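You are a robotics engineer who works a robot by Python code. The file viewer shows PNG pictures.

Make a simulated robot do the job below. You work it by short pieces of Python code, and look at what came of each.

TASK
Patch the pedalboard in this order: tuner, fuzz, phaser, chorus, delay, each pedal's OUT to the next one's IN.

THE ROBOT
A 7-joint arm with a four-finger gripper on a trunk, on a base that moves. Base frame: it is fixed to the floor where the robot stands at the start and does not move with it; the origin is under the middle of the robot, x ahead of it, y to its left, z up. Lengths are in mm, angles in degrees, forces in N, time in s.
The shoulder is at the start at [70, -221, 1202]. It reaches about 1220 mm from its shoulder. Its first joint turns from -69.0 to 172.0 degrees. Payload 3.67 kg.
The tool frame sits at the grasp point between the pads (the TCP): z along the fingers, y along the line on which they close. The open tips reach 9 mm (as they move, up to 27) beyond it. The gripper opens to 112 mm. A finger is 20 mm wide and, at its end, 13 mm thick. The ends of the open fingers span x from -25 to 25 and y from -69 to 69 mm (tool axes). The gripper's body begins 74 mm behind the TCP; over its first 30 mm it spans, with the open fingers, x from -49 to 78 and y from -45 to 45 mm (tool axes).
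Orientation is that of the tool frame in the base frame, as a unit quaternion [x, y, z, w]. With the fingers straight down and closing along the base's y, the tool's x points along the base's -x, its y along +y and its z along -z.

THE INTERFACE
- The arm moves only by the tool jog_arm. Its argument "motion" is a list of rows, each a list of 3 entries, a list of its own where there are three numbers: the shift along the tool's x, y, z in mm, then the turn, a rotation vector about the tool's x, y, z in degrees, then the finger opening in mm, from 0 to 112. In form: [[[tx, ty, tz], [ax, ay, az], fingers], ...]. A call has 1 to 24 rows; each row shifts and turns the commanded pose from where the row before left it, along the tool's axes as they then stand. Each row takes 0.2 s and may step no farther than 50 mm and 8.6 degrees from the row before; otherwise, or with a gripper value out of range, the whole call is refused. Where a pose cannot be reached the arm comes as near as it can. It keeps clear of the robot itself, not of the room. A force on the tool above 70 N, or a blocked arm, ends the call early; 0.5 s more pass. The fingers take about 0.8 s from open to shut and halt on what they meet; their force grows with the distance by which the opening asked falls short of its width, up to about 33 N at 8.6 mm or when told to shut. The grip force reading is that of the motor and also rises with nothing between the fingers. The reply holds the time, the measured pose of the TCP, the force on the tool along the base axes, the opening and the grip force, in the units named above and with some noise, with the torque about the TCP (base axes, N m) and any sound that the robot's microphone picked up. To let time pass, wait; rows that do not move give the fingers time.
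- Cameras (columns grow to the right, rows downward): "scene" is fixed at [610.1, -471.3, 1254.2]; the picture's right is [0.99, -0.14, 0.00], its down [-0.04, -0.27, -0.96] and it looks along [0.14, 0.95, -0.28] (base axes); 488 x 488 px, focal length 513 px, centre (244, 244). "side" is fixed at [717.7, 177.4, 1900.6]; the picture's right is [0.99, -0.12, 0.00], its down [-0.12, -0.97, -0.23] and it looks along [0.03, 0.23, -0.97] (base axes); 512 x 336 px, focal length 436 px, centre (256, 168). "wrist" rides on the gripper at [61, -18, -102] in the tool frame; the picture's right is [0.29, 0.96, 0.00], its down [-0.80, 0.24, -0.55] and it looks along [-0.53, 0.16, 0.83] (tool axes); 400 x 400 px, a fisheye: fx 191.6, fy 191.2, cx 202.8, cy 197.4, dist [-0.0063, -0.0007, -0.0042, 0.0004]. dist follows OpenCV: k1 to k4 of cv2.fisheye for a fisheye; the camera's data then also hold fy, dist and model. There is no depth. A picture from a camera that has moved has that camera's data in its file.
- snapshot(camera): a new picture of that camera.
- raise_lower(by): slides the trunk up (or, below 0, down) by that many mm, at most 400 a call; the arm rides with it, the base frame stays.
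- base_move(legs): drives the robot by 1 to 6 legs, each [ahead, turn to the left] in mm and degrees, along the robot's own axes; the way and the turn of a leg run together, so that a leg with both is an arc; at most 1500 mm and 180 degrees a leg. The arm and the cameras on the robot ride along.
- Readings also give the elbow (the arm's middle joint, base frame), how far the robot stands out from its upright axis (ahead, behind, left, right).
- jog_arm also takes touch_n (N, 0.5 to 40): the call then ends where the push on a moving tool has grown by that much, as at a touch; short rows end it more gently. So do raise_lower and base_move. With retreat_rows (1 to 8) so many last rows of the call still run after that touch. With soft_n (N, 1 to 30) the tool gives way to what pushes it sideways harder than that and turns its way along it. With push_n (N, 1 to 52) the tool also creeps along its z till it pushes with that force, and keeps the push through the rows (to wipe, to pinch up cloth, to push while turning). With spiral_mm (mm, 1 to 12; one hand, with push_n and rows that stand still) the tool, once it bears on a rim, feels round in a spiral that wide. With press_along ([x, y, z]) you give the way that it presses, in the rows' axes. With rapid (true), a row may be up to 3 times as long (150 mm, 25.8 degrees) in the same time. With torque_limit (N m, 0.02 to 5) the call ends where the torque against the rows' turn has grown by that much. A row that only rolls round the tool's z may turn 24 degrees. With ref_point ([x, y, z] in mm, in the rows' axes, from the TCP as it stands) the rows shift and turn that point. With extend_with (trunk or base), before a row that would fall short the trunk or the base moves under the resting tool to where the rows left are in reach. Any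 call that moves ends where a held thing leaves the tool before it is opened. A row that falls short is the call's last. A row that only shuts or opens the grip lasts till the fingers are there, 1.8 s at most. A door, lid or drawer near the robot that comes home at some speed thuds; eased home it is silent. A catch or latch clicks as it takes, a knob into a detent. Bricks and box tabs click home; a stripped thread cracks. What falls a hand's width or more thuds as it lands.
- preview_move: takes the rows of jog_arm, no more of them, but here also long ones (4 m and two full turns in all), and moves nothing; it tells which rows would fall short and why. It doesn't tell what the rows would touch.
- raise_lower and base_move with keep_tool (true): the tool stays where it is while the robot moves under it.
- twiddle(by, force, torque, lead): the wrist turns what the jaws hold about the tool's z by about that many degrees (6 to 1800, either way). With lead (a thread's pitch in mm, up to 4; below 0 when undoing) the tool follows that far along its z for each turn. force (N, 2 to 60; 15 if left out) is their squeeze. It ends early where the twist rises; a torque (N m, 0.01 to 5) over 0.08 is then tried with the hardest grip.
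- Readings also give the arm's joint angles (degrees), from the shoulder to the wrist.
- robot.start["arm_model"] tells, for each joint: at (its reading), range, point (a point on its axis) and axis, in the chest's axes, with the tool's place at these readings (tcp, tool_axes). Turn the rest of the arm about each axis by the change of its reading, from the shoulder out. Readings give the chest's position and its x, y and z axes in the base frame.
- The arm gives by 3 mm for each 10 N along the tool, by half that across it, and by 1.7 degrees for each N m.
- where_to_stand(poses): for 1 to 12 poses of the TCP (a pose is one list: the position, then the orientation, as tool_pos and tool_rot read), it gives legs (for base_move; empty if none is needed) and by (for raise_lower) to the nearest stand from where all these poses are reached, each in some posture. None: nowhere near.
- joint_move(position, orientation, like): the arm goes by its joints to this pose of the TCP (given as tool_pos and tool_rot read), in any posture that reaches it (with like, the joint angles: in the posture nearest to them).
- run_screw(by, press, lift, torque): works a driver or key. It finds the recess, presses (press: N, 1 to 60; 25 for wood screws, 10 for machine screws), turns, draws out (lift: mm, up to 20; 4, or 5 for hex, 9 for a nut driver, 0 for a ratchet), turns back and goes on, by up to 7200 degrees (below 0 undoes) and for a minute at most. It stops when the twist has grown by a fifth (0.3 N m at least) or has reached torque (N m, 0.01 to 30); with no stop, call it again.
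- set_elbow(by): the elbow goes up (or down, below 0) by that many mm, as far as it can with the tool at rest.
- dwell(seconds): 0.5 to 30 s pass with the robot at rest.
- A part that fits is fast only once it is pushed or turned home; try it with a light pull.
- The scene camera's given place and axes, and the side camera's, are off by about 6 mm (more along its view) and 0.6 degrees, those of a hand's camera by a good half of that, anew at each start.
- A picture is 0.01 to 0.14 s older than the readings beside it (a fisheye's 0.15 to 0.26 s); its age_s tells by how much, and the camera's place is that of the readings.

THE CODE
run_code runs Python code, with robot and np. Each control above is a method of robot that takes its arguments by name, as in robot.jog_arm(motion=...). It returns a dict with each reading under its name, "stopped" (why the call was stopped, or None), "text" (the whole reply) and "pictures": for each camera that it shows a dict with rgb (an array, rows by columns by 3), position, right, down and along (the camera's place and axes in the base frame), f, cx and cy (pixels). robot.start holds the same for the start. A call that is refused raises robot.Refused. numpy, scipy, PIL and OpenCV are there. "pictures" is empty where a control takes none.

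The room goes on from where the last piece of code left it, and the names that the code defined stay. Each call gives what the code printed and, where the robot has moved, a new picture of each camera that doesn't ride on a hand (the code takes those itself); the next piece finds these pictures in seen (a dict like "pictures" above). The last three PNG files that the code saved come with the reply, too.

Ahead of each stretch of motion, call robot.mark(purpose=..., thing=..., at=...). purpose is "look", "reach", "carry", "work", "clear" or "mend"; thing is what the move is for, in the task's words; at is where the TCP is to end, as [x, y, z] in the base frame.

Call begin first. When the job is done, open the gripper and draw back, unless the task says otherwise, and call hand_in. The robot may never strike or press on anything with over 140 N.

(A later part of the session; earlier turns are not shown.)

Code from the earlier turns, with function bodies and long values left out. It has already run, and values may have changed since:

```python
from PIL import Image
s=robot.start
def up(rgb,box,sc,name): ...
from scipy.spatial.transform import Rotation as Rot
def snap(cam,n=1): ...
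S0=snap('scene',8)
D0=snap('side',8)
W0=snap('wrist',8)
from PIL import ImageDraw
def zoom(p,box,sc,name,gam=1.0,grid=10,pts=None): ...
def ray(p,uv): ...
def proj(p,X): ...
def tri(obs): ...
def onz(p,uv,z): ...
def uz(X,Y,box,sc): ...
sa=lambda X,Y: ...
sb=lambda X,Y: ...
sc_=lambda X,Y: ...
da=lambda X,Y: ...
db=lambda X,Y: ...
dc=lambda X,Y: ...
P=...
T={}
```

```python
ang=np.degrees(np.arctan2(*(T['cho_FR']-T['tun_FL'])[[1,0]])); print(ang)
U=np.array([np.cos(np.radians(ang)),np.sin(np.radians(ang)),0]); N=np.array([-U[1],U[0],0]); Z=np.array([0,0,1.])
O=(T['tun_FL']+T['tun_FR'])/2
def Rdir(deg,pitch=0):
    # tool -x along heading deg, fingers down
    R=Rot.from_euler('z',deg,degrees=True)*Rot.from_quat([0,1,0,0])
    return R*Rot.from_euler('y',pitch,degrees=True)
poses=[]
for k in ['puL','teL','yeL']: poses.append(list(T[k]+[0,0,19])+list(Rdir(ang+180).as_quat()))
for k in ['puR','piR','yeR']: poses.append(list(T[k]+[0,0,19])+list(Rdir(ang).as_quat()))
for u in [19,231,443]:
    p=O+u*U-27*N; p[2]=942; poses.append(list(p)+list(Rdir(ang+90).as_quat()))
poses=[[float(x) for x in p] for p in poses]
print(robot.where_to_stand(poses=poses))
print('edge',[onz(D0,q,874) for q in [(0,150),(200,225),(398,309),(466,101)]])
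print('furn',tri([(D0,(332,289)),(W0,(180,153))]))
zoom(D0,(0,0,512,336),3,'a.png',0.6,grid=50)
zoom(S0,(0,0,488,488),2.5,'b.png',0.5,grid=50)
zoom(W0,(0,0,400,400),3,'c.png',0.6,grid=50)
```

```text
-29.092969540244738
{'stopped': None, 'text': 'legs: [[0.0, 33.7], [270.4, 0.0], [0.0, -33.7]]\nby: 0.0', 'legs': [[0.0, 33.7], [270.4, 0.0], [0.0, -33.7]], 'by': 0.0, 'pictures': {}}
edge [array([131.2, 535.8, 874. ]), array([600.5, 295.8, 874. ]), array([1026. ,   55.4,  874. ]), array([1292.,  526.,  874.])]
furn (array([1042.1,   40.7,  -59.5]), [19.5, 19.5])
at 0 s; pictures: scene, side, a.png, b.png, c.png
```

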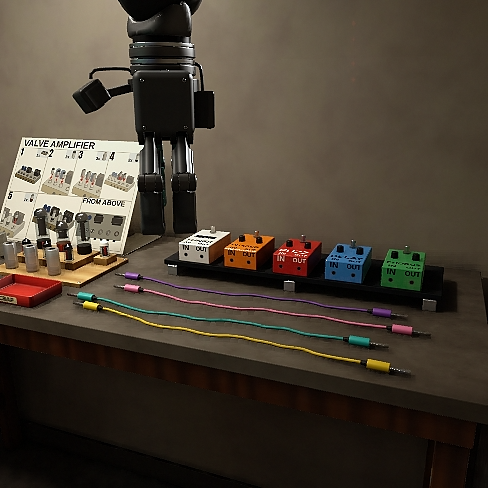

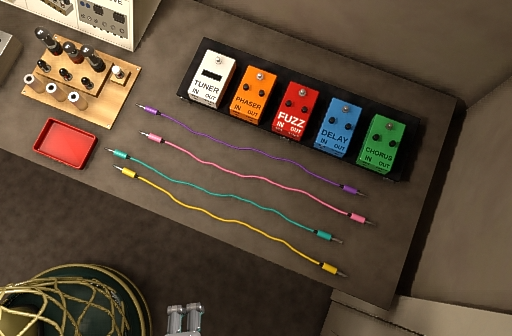

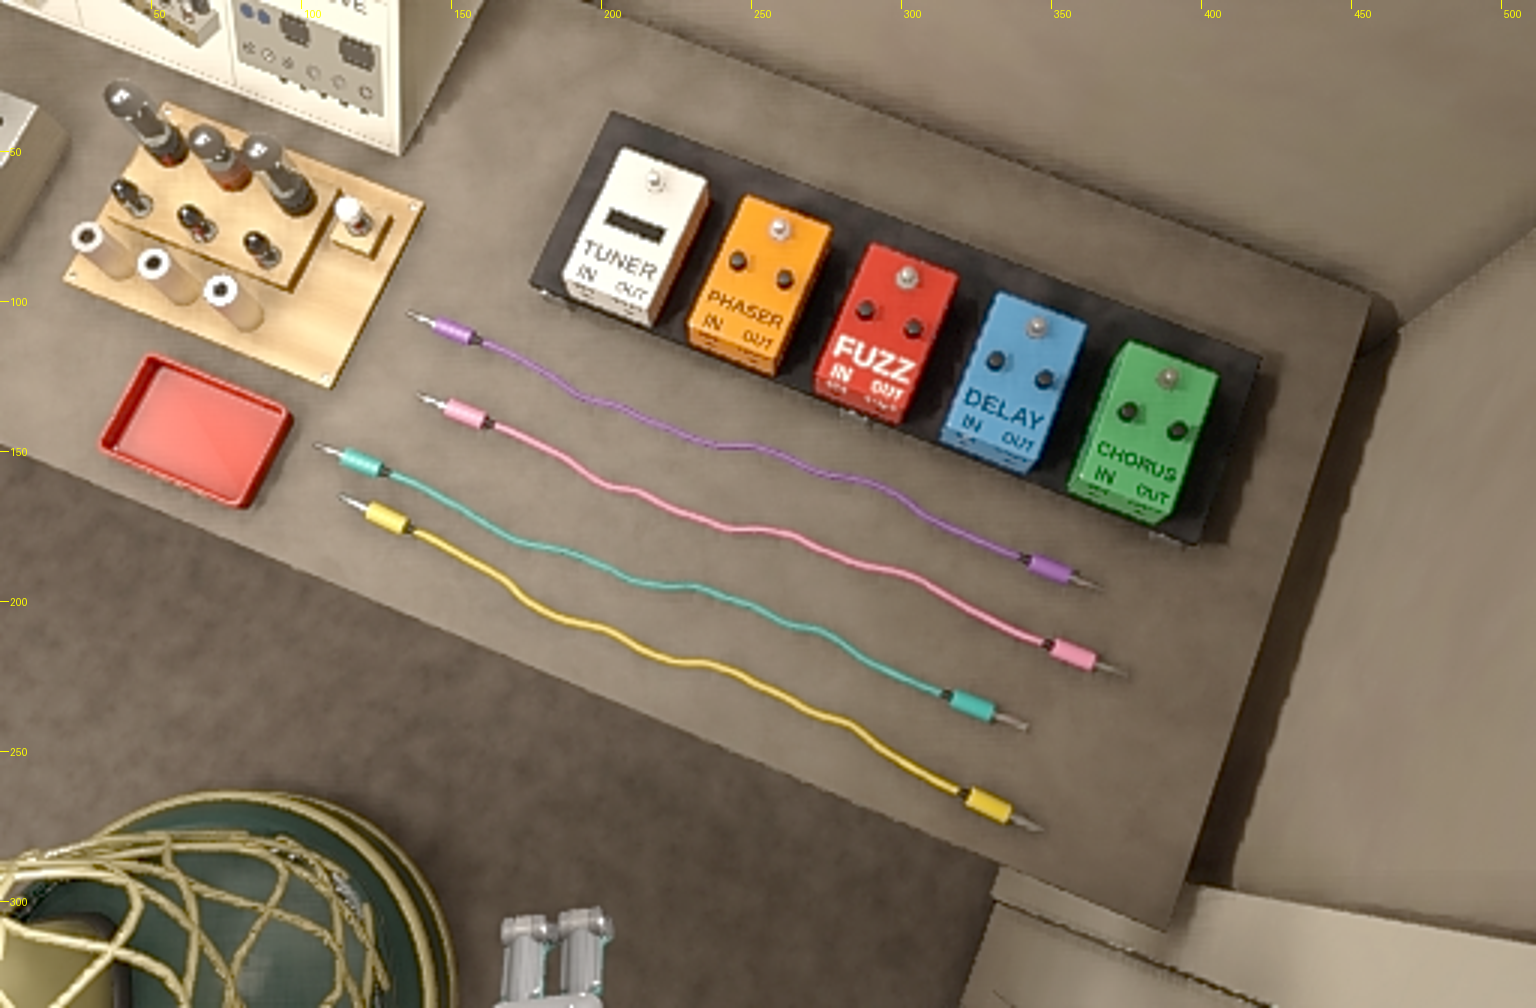

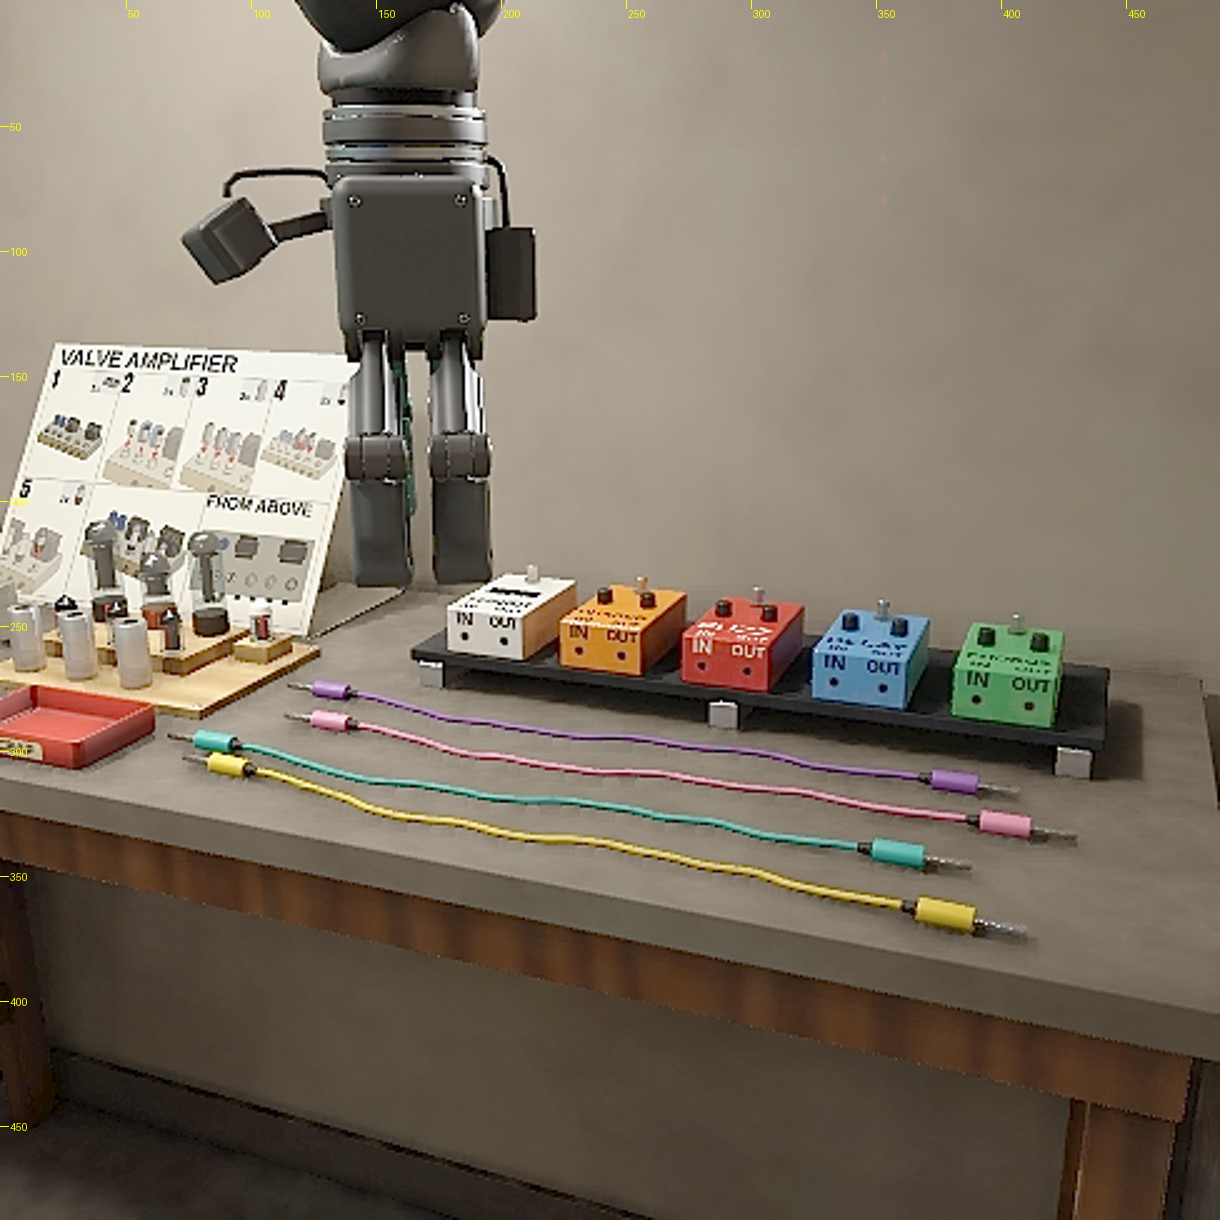

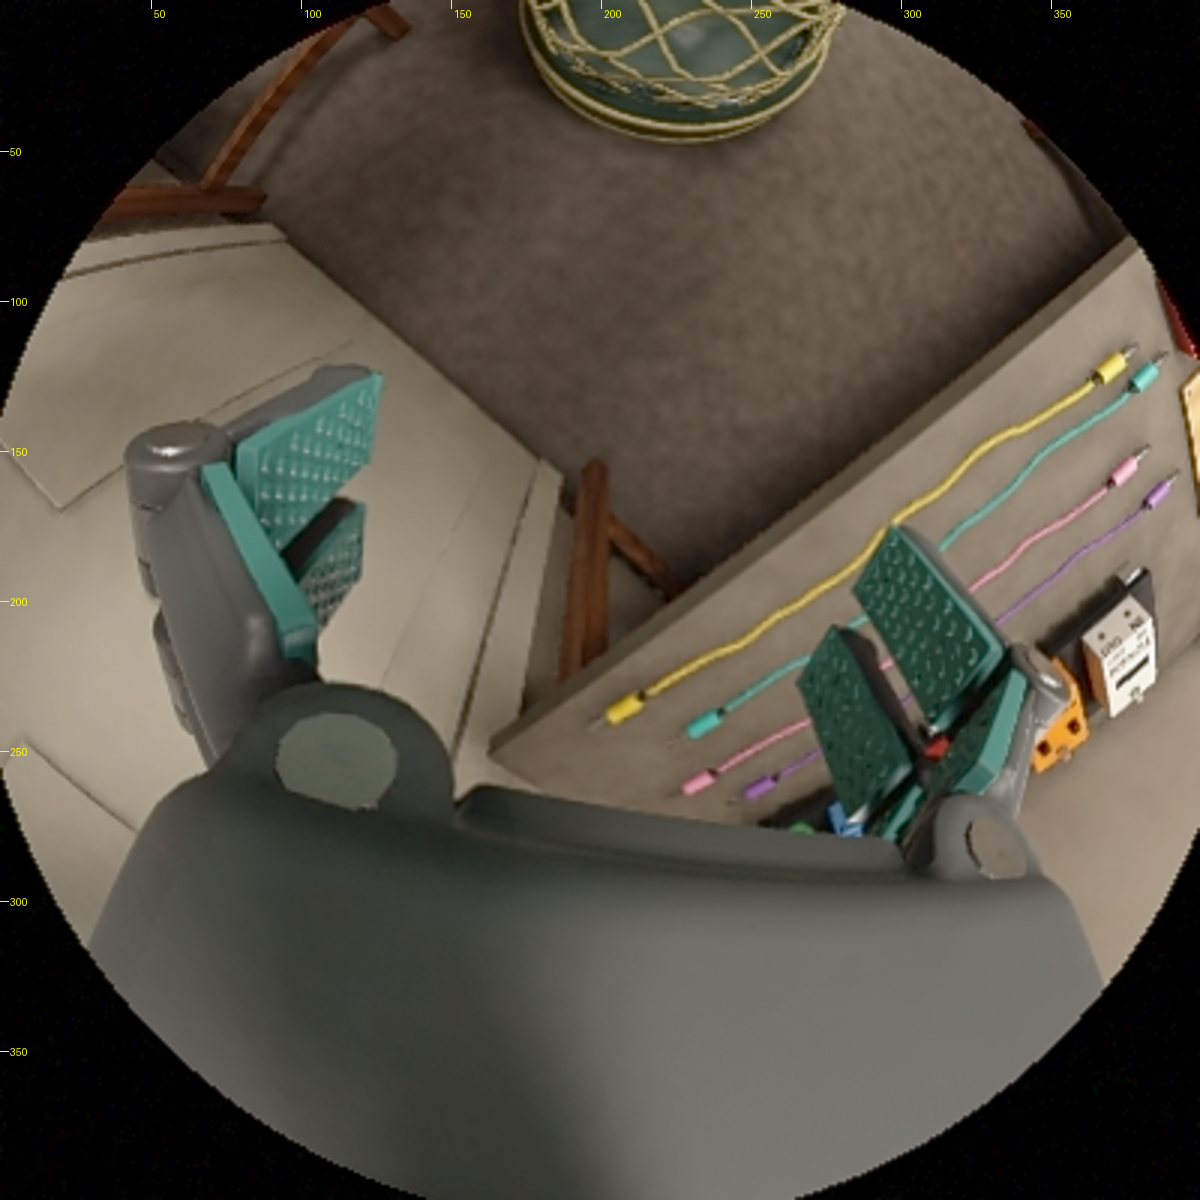

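```python
from scipy.optimize import least_squares
AM=s['arm_model']; q0=np.array(AM['at']); RG=np.array(AM['range']); PT=np.array(AM['point']); AX=np.array(AM['axis']); AX/=np.linalg.norm(AX,axis=1)[:,None]
def fk(q):
    R=np.eye(3);t=np.zeros(3);js=[]
    for i in range(7):
        js.append(R@PT[i]+t)
        Ri=Rot.from_rotvec(AX[i]*np.radians(q[i]-q0[i])).as_matrix()
        t=t+R@(PT[i]-Ri@PT[i]); R=R@Ri
    return R@np.array(AM['tcp'])+t, R@np.array(AM['tool_axes']).T, js
def ik(p,Rm,base,qi,dz=0):
    Rb=Rot.from_euler('z',base[2],degrees=True).as_matrix()
    pc=Rb.T@(np.array(p)-[base[0],base[1],1201.2+dz]); Rc=Rb.T@Rm
    def f(q):
        a,b,_=fk(q); return np.r_[a-pc,Rot.from_matrix(b@Rc.T).as_rotvec()*300,(q-qi)*0.005]
    r=least_squares(f,np.clip(qi,RG[:,0]+1,RG[:,1]-1),bounds=(RG[:,0],RG[:,1]))
    return r.x,np.linalg.norm(r.fun[:6])
print([onz(W0,q,0) for q in [(85,66),(133,10),(96,79),(180,153)]])
for base in [(300,0,0),(310,55,20),(290,80,30)]:
    print(base)
    for p in poses:
        qi=q0.copy(); Rm=Rot.from_quat(p[3:]).as_matrix(); yaw=np.degrees(np.arctan2(-Rm[1,0],-Rm[0,0])); qi[6]=35-yaw+base[2]
        q,e=ik(p[:3],Rm,base,qi); print('  ',np.array(p[:3]),round(yaw),q,round(e,1))
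```

```text
[array([ 533.3, -794.4,    0. ]), array([ 103. , -547.3,    0. ]), array([ 623.5, -678.9,    0. ]), array([1023.4,   22.5,    0. ])]
(300, 0, 0)
   [512.7 591.2 904.9] 151 [  63.8  -23.    90.    99.3 -113.7  -88.2  -31.5] 136.4
   [431.6 488.5 903.5] 151 [  45.8  -23.    90.   110.  -126.2 -107.7  -27.5] 96.4
   [449.  440.6 902.6] 151 [  49.7  -23.    90.   111.7 -121.6 -110.5  -24.1] 59.2
   [967.9 335.2 901.3] -29 [121.2 -23.   41.   78.6 -33.3 -48.1  93.3] 0.0
   [974.6 266.1 900.4] -29 [127.4 -23.   33.   86.2 -21.  -40.8  82.7] 0.0
   [890.7 160.7 899.2] -29 [138.6 -23.   28.5 107.5  -7.3 -26.5  71.5] 0.0
   [649.1 547.2 942. ] 61 [ 82.2 -23.   90.   90.3 -97.7 -85.7  52.2] 65.0
   [834.3 444.1 942. ] 61 [113.7 -23.   64.   80.2 -58.8 -61.8  29.1] 0.0
   [1019.6  341.1  942. ] 61 [120.7 -23.   40.1  70.3 -29.6 -54.4  -2.9] 0.0
(310, 55, 20)
   [512.7 591.2 904.9] 151 [104.5 -23.   73.3  95.6 -77.8 -66.9 -16.8] 0.0
   [431.6 488.5 903.5] 151 [108.1 -23.   74.5 111.7 -81.8 -63.3  -0.4] 0.0
   [449.  440.6 902.6] 151 [121.8 -23.   69.4 118.5 -75.2 -48.4  -0.6] 0.0
   [967.9 335.2 901.3] -29 [131.6 -11.3  19.3 100.1 -13.7 -31.7  82. ] 0.0
   [974.6 266.1 900.4] -29 [133.2  -6.7  16.5 106.1 -16.  -28.2  79.4] 0.0
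   [890.7 160.7 899.2] -29 [139.6  -4.7  12.7 124.4 -17.3 -16.   78.5] 0.0
   [649.1 547.2 942. ] 61 [132.6 -23.   53.1  99.  -39.9 -42.   43.2] 0.0
   [834.3 444.1 942. ] 61 [139.8 -22.4  29.2 101.4  -6.4 -33.7   0.4] 0.0
   [1019.6  341.1  942. ] 61 [131.5  -8.5  19.4  93.6 -14.4 -38.9 -10.5] 0.0
(290, 80, 30)
   [512.7 591.2 904.9] 151 [129.8 -23.   54.1 104.  -48.9 -39.  -27.1] 0.0
   [431.6 488.5 903.5] 151 [133.9 -23.   60.5 119.1 -61.2 -34.3  -5.9] 0.0
   [449.  440.6 902.6] 151 [139.9 -23.   57.7 125.6 -59.7 -26.4  -6.3] 0.0
   [967.9 335.2 901.3] -29 [132.8   0.6  12.2 106.5 -19.8 -28.4  84.7] 0.0
   [974.6 266.1 900.4] -29 [134.8   5.    8.4 111.7 -22.6 -25.4  82.1] 0.0
   [890.7 160.7 899.2] -29 [141.    5.5   1.9 129.1 -24.7 -13.1  81.2] 0.0
   [649.1 547.2 942. ] 61 [142.5 -23.   37.8 107.2 -14.3 -31.   24.2] 0.0
   [834.3 444.1 942. ] 61 [139.1 -11.6  22.  108.9 -12.  -29.8   3.6] 0.0
   [1019.6  341.1  942. ] 61 [133.3   3.7  12.7 100.2 -20.2 -35.9  -8.2] 0.0
at 0 s; pictures: none, as the robot has not moved
```

```python
for base in [(175,64,40),(150,62,45)]:
    print(base)
    for p in poses:
        qi=q0.copy(); Rm=Rot.from_quat(p[3:]).as_matrix(); yaw=np.degrees(np.arctan2(-Rm[1,0],-Rm[0,0])); qi[6]=35-yaw+base[2]
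        q,e=ik(p[:3],Rm,base,qi); print('  ',np.array(p[:3]),round(yaw),q,round(e,1))
```

```text
(175, 64, 40)
   [512.7 591.2 904.9] 151 [137.6 -23.   30.4 104.4 -10.9 -29.1 -64.2] 0.0
   [431.6 488.5 903.5] 151 [144.6 -23.   37.6 120.9 -18.1 -18.9 -50.8] 0.0
   [449.  440.6 902.6] 151 [147.3 -23.   34.7 127.   -8.9 -14.  -61.5] 0.0
   [967.9 335.2 901.3] -29 [129.6  15.7   6.3  96.6 -26.  -35.7  82.6] 0.0
   [974.6 266.1 900.4] -29 [132.6  20.1   2.4 101.3 -28.7 -33.3  80.3] 0.0
   [890.7 160.7 899.2] -29 [140.9  20.9  -6.7 119.1 -32.7 -21.9  81.2] 0.0
   [649.1 547.2 942. ] 61 [137.6 -12.8  22.5 104.7 -11.6 -32.2  14. ] 0.0
   [834.3 444.1 942. ] 61 [134.2   3.1  12.8 102.1 -20.  -34.8   2.5] 0.0
   [1019.6  341.1  942. ] 61 [129.7  17.9   7.4  89.2 -25.4 -43.2 -11. ] 0.0
(150, 62, 45)
   [512.7 591.2 904.9] 151 [136.9 -19.   24.9 106.2  -8.9 -27.9 -67.3] 0.0
   [431.6 488.5 903.5] 151 [145.1 -21.8  30.3 122.8  -5.  -16.9 -64.4] 0.0
   [449.  440.6 902.6] 151 [145.9 -19.5  28.4 128.6  -6.1 -12.7 -66. ] 0.0
   [967.9 335.2 901.3] -29 [130.7  22.    3.2  95.9 -28.6 -36.7  82.7] 0.0
   [974.6 266.1 900.4] -29 [134.2  26.3  -1.2 100.4 -31.3 -34.5  80.3] 0.0
   [890.7 160.7 899.2] -29 [143.2  26.7 -11.6 118.  -35.6 -23.4  81.6] 0.0
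   [649.1 547.2 942. ] 61 [136.7  -6.9  18.6 105.8 -14.8 -31.9  15. ] 0.0
   [834.3 444.1 942. ] 61 [134.5   9.3   9.2 102.2 -23.  -35.2   3.1] 0.0
   [1019.6  341.1  942. ] 61 [130.8  24.1   4.4  88.3 -27.7 -44.2 -11.1] 0.0
at 0 s; pictures: none, as the robot has not moved
```

```python
robot.mark(purpose='reach',thing='purple patch cable, left plug',at=[535,531,1134])
r=robot.base_move(legs=[[167,45]]); print(r['text'])
last=r
W1=snap('wrist',6); S1=snap('scene',6); D1=snap('side',6)
zoom(W1,(0,0,400,400),3,'a.png',0.8,grid=50,pts=[proj(W1,x) for x in T.values()])
```

```text
t: 3.0
tool_pos: [534.1, 537.5, 1133.0]
tool_rot: [-0.389, 0.921, 0.0, 0.0]
contact_force: [-0.2, 0.3, -0.4]
ft_torque: [0.01, -0.01, -0.02]
opening: 112.0
gripper_force: 0.0
joint angles: [157.1, -5.9, 29.3, 111.8, -8.6, -45.7, 35.3]
elbow: [471.0, 174.0, 1664.1]
trunk travel left (down, up): [-650.0, 190.0]
robot x, y, heading: [154.6, 62.0, 45.6]
stands out: [674.0, 280.0, 300.0, 300.0]
chest position: [155.2, 63.9, 1203.1]
chest axes: [[0.6993, 0.7148, 0.0], [-0.7148, 0.6993, 0.0003], [0.0003, -0.0002, 1.0]]
at 3 s; pictures: scene, side, a.png
```

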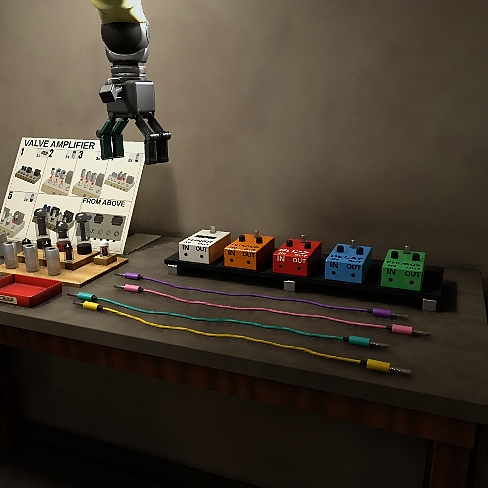

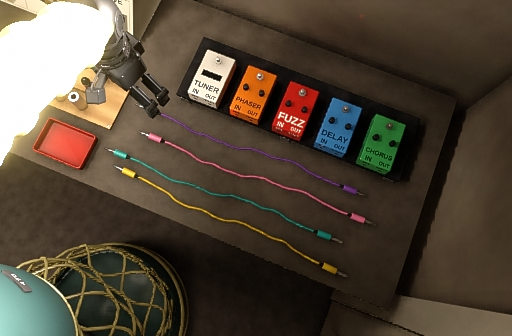

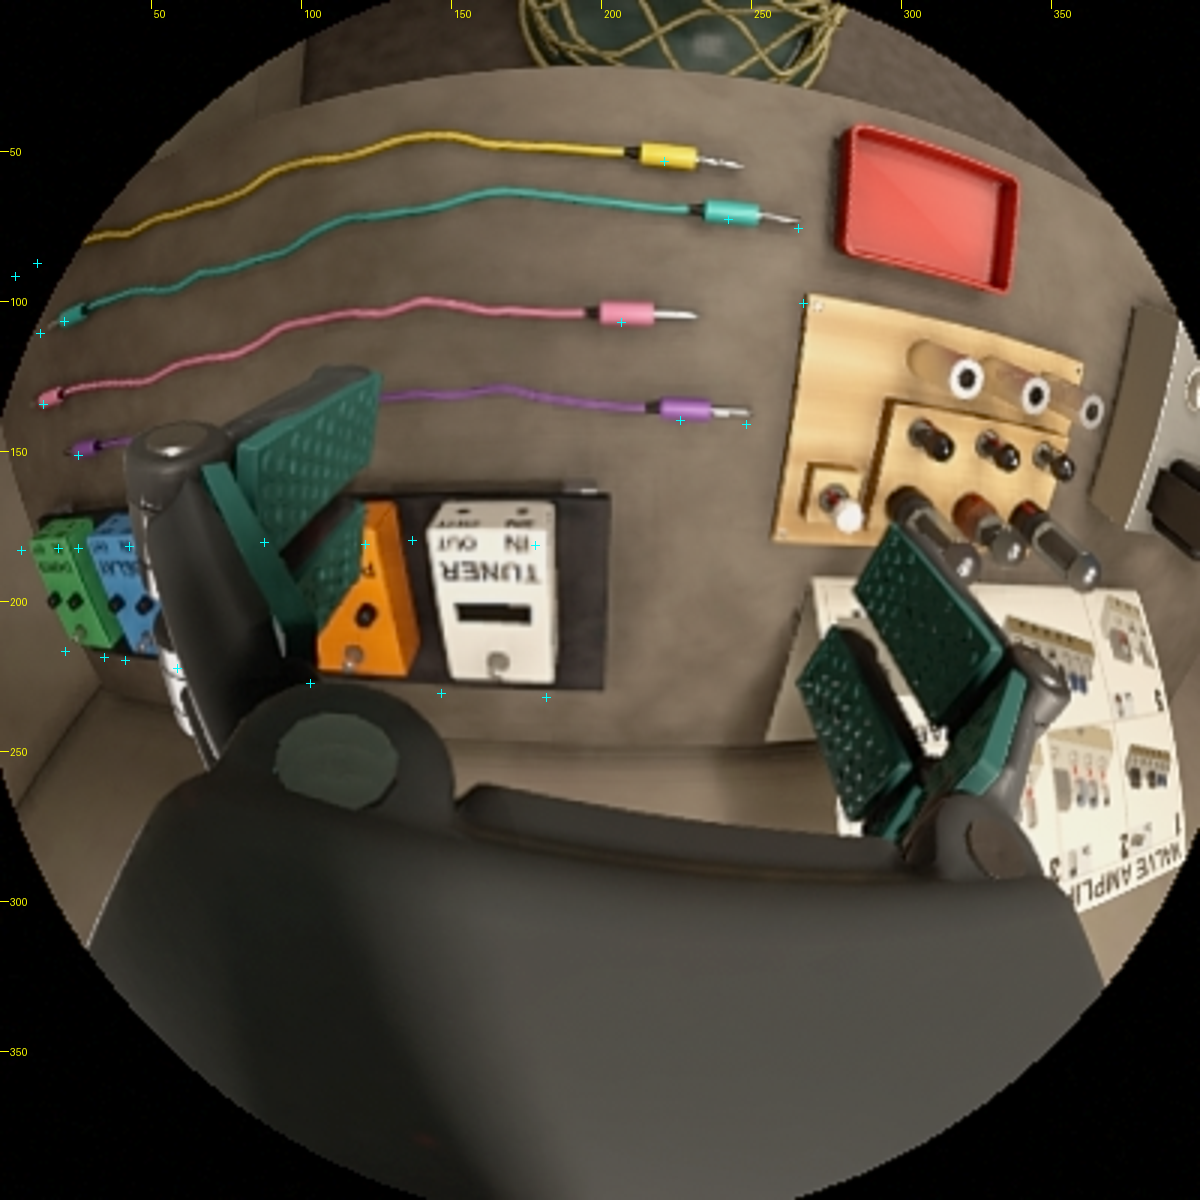

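```python
for i in range(4):
    p=robot.snapshot(camera='wrist')['pictures']['wrist']; print(p['position'],p['along']*1000,p['right']*1000)
zoom(W1,(100,150,220,240),11,'a.png',0.9)
zoom(W1,(185,35,285,190),8,'b.png',0.9)
zoom(W0,(335,180,395,260),14,'c.png',0.9)
```

```text
[ 505.1  479.8 1236.1] [ 256.4  492.2 -831.9] [-886.1  463.6    1.3]
[ 505.1  479.8 1236.1] [ 256.4  492.2 -831.9] [-886.1  463.6    1.3]
[ 505.1  479.8 1236.1] [ 256.4  492.2 -831.9] [-886.1  463.6    1.3]
[ 505.1  479.8 1236.1] [ 256.4  492.2 -831.9] [-886.1  463.6    1.3]
at 3 s; pictures: a.png, b.png, c.png
```

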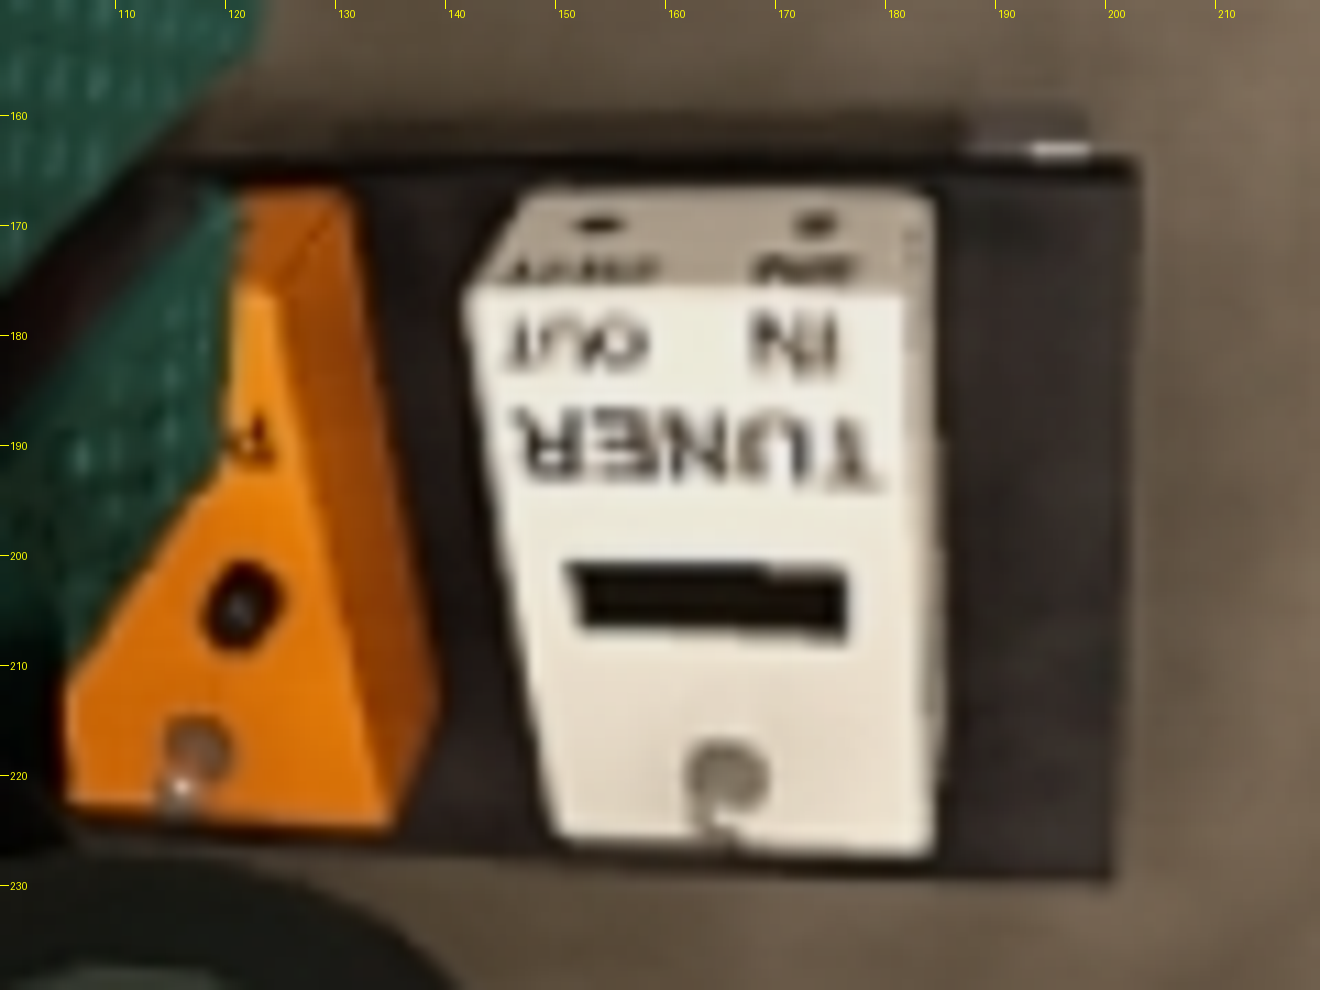

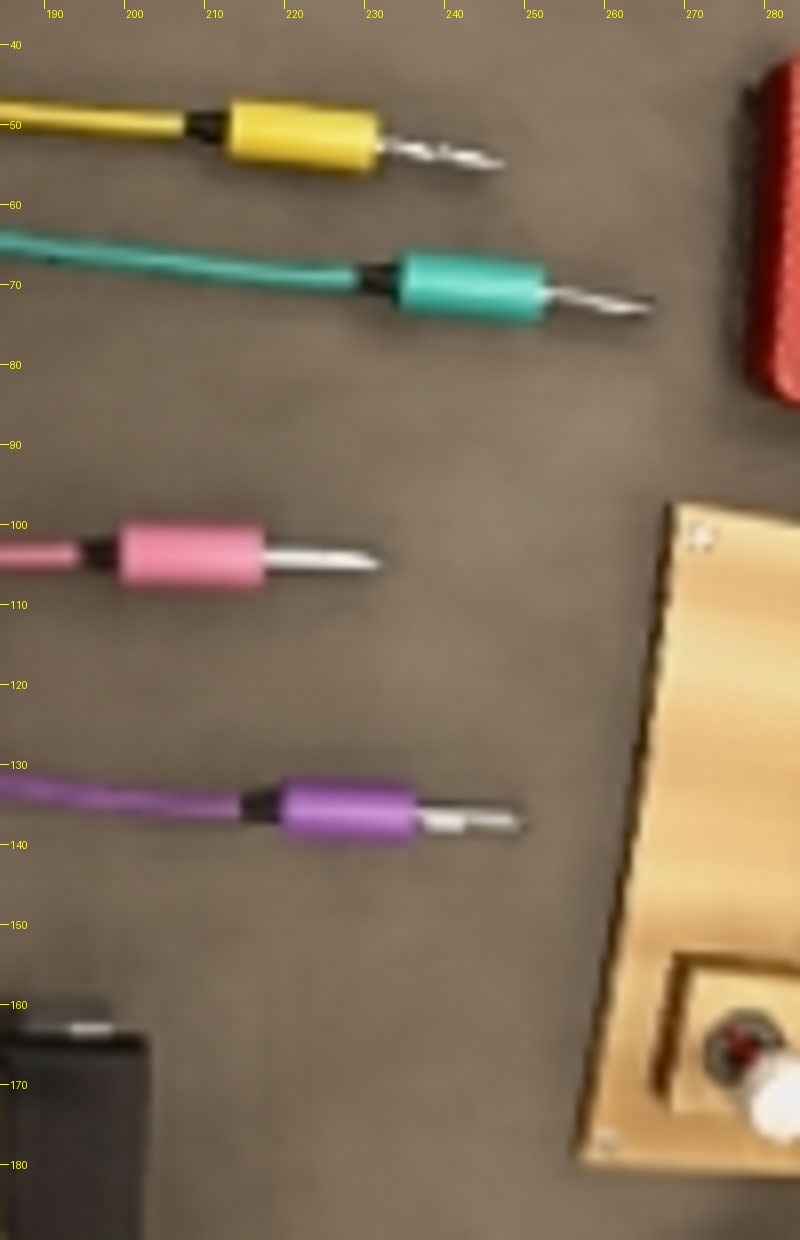

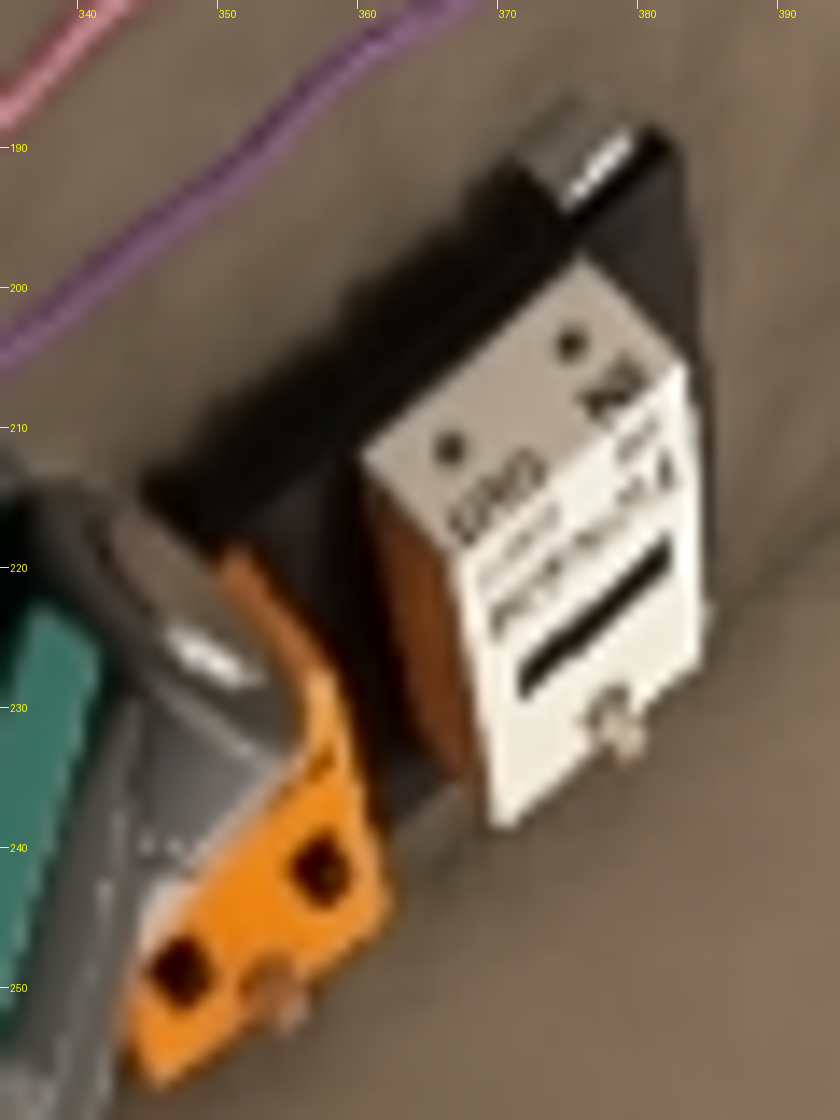

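```python
def blob(p,uv,r=3,dark=True):
    g=p['rgb'].astype(float).max(2)
    u,v=int(round(uv[0])),int(round(uv[1])); sub=g[v-r:v+r+1,u-r:u+r+1]
    ring=np.r_[sub[0],sub[-1],sub[:,0],sub[:,-1]]; bg=np.median(ring)
    w=np.clip(bg*0.85-sub,0,None); yy,xx=np.mgrid[v-r:v+r+1,u-r:u+r+1]
    return (float((w*xx).sum()/w.sum()),float((w*yy).sum()/w.sum()))
PED=['tun','pha','fuz','del','cho']
socS={'tun_I':sa(233,310),'tun_O':sa(374,328),'pha_I':sa(646,361),'pha_O':sa(797,380),'fuz_I':sa(1086,416),'fuz_O':sa(1250,435),'del_I':sb(268,342),'del_O':sb(426,361),'cho_I':sb(725,399),'cho_O':sb(893,419)}
OBS=[] # (pic name, point name, uv, sigma)
PICS={'S0':('scene',S0),'D0':('side',D0),'W0':('wrist',W0),'W1':('wrist',W1)}
for k,v in socS.items(): OBS.append(('S0',k,blob(S0,v),0.2))
for k,(a,b) in P.items():
    if 'tip' in k: continue
    sg=0.3 if k[:2] in('pu','pi','te','ye') else 0.6
    OBS+= [('S0',k,a,sg),('D0',k,b,sg)]
OBS+=[('D0','fuz_FL',da(610,565),.6),('D0','fuz_BL',da(723,303),.6),('D0','fuz_BR',da(898,371),.6),('S0','fuz_FL',sa(1019,305),.7),('S0','fuz_BR',sb(176,93),.6),('D0','pha_BL',da(473,208),.6)]
wa=lambda X,Y:uz(X,Y,(100,150),11); wb=lambda X,Y:uz(X,Y,(185,35),8); wc=lambda X,Y:uz(X,Y,(335,180),14); wd=lambda X,Y:uz(X,Y,(180,100),6)
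OBS+=[('W1','tun_O',blob(W1,wa(598,224),3),.25),('W1','tun_I',blob(W1,wa(815,224),3),.25),('W1','tun_FR',wa(463,291),.5),('W1','tun_FL',wa(905,293),.5),('W1','tun_BR',wa(555,838),.5),('W1','tun_BL',wa(933,858),.5),('W1','pha_FL',wa(273,287),.5),('W1','pha_BL',wa(393,830),.5),
('W1','yeL',wb(303,135),.3),('W1','teL',wb(472,287),.3),('W1','piL',wb(192,555),.3),('W1','puL',wb(348,811),.3),('W1','wood',wb(675,501),.6),
('W0','tun_I',blob(W0,wc(570,343),2),.25),('W0','tun_O',blob(W0,wc(450,450),2),.25),('W0','tun_FL',wc(686,362),.5),('W0','tun_FR',wc(455,562),.5),('W0','tun_BR',wc(495,832),.5),('W0','tun_BL',wc(703,662),.6),('W0','pha_BR',wc(155,1092),.6),('W0','pha_BL',wc(392,915),.6),
('W0','yeL',wd(1143,135),.4),('W0','teL',wd(1210,152),.4),('W0','piL',wd(1168,342),.4),('W0','puL',wd(1236,388),.4),('W0','yeR',wd(168,816),.4),('W0','teR',wd(328,848),.4),('W0','piR',wd(316,966),.4),('W0','puR',wd(442,975),.4)]
PLUGS=['puL','piL','teL','yeL','puR','piR','teR','yeR']
def corr(p,c):
    B=np.stack([p['right'],p['down'],p['along']],1); uu,_,vv=np.linalg.svd(B); B=uu@vv
    B2=B@Rot.from_rotvec(np.radians(c[3:6])).as_matrix()
    q=dict(p); q['position']=p['position']+B@c[:3]; q['right'],q['down'],q['along']=B2.T; return q
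PAR={'scene':np.zeros(6),'side':np.zeros(6),'wrist':np.zeros(6),'yaw':np.array([ang]),'dim':np.array([73.,118,951,922,19]),'zp':np.array([883.]),'wood':T['wood'].copy()}
for i,k in enumerate(PED): PAR[k]=(O+U*106.5*i)[:2].copy(); PAR[k+'y']=np.zeros(1)
for k in PLUGS: PAR[k]=T[k][:2].copy()
def point(k,A):
    if k[:3] in PED and k[3]=='_':
        a=np.radians(A['yaw'][0]+A[k[:3]+'y'][0]); u=np.array([np.cos(a),np.sin(a),0]); n=np.array([-u[1],u[0],0]); w,d,zt,zs,so=A['dim']; c=np.r_[A[k[:3]],0]; f=k[4:]
        if f in 'IO': return c+u*so*(1 if f=='O' else -1)+Z*zs
        return c+u*w/2*(1 if f[1]=='R' else -1)+n*d*(f[0]=='B')+Z*zt
    if len(A[k])==2: return np.r_[A[k],A['zp']]
    return A[k]
def cam(name,A=None):
    A=A or PAR; kind,p=PICS[name]; q=corr(p,A[kind])
    if kind=='wrist' and 'e'+name in A: q=corr(q,A['e'+name])
    return q
EXTRA=[]
def bundle(verbose=True):
    global U,N
    for nm,(kind,p) in PICS.items():
        if kind=='wrist' and 'e'+nm not in PAR: PAR['e'+nm]=np.zeros(6)
    keys=list(PAR); sz=np.cumsum([0]+[len(PAR[k]) for k in keys])
    un=lambda x:{k:x[sz[i]:sz[i+1]] for i,k in enumerate(keys)}
    def f(x):
        A=un(x); C={nm:cam(nm,A) for nm in PICS}; r=[]
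        for nm,k,uv,sg in OBS: r.append((proj(C[nm],point(k,A))-uv)/sg)
        r+= [A['scene']/[5,5,8,.5,.5,.5],A['side']/[5,5,8,.5,.5,.5],A['wrist']/[3,3,4,.4,.4,.4]]
        for k in keys:
            if k[0]=='e' and k[1:] in PICS: r.append(A[k]/[.5,.5,.5,.1,.1,.1])
        for k in PED: r.append(A[k+'y']/0.3)
        for g in EXTRA: r.append(np.atleast_1d(g(A,C)))
        return np.concatenate(r)
    res=least_squares(f,np.concatenate([PAR[k] for k in keys]),loss='soft_l1',f_scale=2)
    PAR.update({k:v.copy() for k,v in un(res.x).items()}); sd=un(np.sqrt(np.diag(np.linalg.pinv(res.jac.T@res.jac))))
    a=np.radians(PAR['yaw'][0]); U=np.array([np.cos(a),np.sin(a),0]); N=np.array([-U[1],U[0],0])
    if verbose:
        with np.printoptions(precision=2):
            for k in keys: print(k,PAR[k],'+-',sd[k])
        for i,(nm,k,uv,sg) in enumerate(OBS):
            e=res.fun[2*i:2*i+2]
            if np.abs(e).max()>2.5: print('res',nm,k,e*sg)
    print('rms',np.sqrt(np.mean(res.fun**2)))
bundle()
```

```text
scene [-2.61  0.02 -4.84 -0.63 -0.34  0.01] +- [3.61 3.35 3.79 0.13 0.2  0.09]
side [-0.2   1.85  1.07 -0.17  0.27  0.07] +- [3.87 4.18 4.03 0.24 0.21 0.21]
wrist [ 1.51  1.94  1.97  0.09 -0.36 -0.09] +- [2.15 2.46 3.15 0.18 0.19 0.18]
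yaw [-29.18] +- [0.29]
dim [ 73.15 119.5  939.15 914.91  18.96] +- [0.54 0.84 3.66 3.69 0.15]
zp [871.7] +- [3.72]
wood [404.53 552.85 872.57] +- [2.41 2.79 4.02]
tun [641.6  582.05] +- [2.95 3.01]
tuny [-0.02] +- [0.23]
pha [735.53 529.73] +- [3.21 3.08]
phay [-0.01] +- [0.24]
fuz [829.52 477.46] +- [3.53 3.22]
fuzy [-0.05] +- [0.25]
del [923.5  424.92] +- [3.89 3.35]
dely [0.06] +- [0.24]
cho [1017.36  372.32] +- [4.3  3.54]
choy [0.02] +- [0.24]
puL [508.22 591.33] +- [2.58 2.87]
piL [513.2  517.96] +- [2.46 2.65]
teL [426.52 487.03] +- [2.19 2.43]
yeL [444.36 438.3 ] +- [2.15 2.34]
puR [967.67 333.4 ] +- [4.06 3.42]
piR [974.64 263.53] +- [4.06 3.37]
teR [889.19 233.89] +- [3.64 3.1 ]
yeR [890.12 157.08] +- [3.62 3.1 ]
eW0 [ 0.01  0.01  0.12 -0.01 -0.03 -0.02] +- [0.5  0.49 0.49 0.1  0.1  0.09]
eW1 [ 0.03  0.04 -0.09  0.02  0.01  0.01] +- [0.5  0.49 0.49 0.1  0.1  0.09]
res W1 tun_O [0.1 0.9]
rms 0.5252099942838483
at 3 s; pictures: none, as the robot has not moved
```

```python
from scipy.interpolate import CubicSpline, PchipInterpolator
from scipy.spatial.transform import Slerp
def pose(): return np.array(last['tool_pos'],float),Rot.from_quat(last['tool_rot'])
def yaw_of(R):
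    x=-R.as_matrix()[:,0]; y=np.degrees(np.arctan2(x[1],x[0])); return y if y>-110 else y+360
def mkrows(pts,R1,op,step=40,astep=7.5,rot_span=(0,1),op_span=(0,.8),nmin=2,start=None,ease=True):
    p0,R0=start or pose(); pts=np.array([p0]+[np.array(p,float) for p in pts])
    d=np.r_[0,np.cumsum(np.linalg.norm(np.diff(pts,axis=0),axis=1)+1e-6)]; cs=PchipInterpolator(d/d[-1],pts)
    dR=(R0.inv()*R1).as_rotvec(); o0=cmd_op[0]
    for n in range(nmin,60):
        t=np.linspace(0,1,n+1); sv=(0.5*t+0.5*(3*t**2-2*t**3)) if ease else t
        ps=cs(sv); fr=np.clip((t-rot_span[0])/(rot_span[1]-rot_span[0]),0,1); Rs=[R0*Rot.from_rotvec(dR*f) for f in fr]
        fo=np.clip((t-op_span[0])/(op_span[1]-op_span[0]),0,1)
        rows=[[[float(x) for x in Rs[i].inv().apply(ps[i+1]-ps[i])],[float(x) for x in (Rs[i].inv()*Rs[i+1]).as_rotvec(degrees=True)],float(o0+(op-o0)*fo[i+1])] for i in range(n)]
        if max(np.linalg.norm(r[0]) for r in rows)<=step and max(np.linalg.norm(r[1]) for r in rows)<=astep: return rows
cmd_op=[112.]
LOG=[]
def jog(rows,show=True,**kw):
    global last
    for i in range(0,len(rows),24):
        r=robot.jog_arm(motion=rows[i:i+24],**kw); last=r; cmd_op[0]=rows[i:i+24][-1][2]; LOG.append({k:v for k,v in r.items() if k!='pictures'})
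        if r['stopped']: break
    if show: rep(r)
    return r
def rep(r):
    skip=('elbow','trunk','robot x','stands','chest')
    print(' | '.join(l for l in r['text'].split('\n') if not l.startswith(skip)))
pl=point('puL',PAR)
hd=ang+180; dv=np.array([np.cos(np.radians(hd)),np.sin(np.radians(hd)),0])
tgt=pl-dv*10+Z*(21+50)
rows=mkrows([tgt],Rdir(hd),40,astep=8.4,rot_span=(0,1)); print(len(rows),tgt)
pv=robot.preview_move(motion=rows); print(pv['text'])
```

```text
13 [517.  586.5 942.7]
every row is in reach
at 3 s; pictures: scene, side
```

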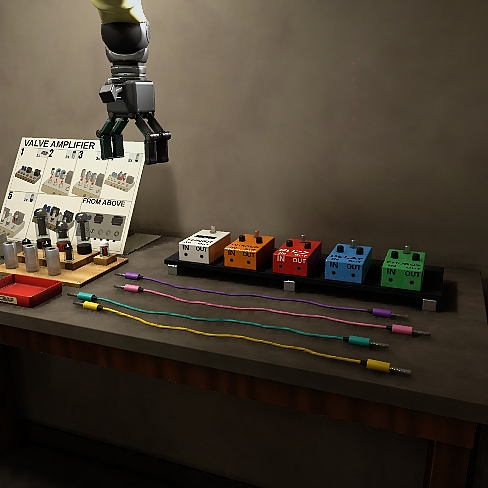

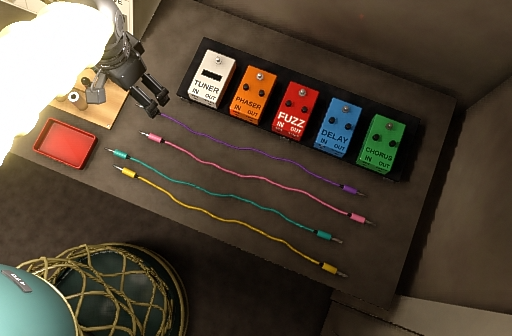

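```python
robot.mark(purpose='reach',thing='purple patch cable, left plug',at=[float(x) for x in tgt])
rows=mkrows([tgt],Rdir(hd),32,astep=8.4,rot_span=(0,1))
jog(rows)
W2=snap('wrist',6); S2=snap('scene',6); PICS['W2']=('wrist',W2); L2=last
c=cam('W2')
zoom(W2,(0,0,400,400),3,'a.png',0.8,grid=50,pts=[proj(c,point(k,PAR)) for k in PLUGS+['wood']])
zoom(S2,(70,150,200,310),7,'b.png',0.6)
```

```text
t: 6.0 | tool_pos: [516.7, 584.9, 943.4] | tool_rot: [0.968, -0.251, 0.001, 0.001] | contact_force: [0.3, 0.2, 0.9] | ft_torque: [0.01, -0.01, 0.01] | opening: 32.1 | gripper_force: 0.0 | joint angles: [130.0, -0.4, 39.9, 108.2, -48.9, -40.5, -35.6] | joints allow a turn about the tool's z of: [100.0, -150.0]
at 6 s; pictures: scene, side, a.png, b.png
```

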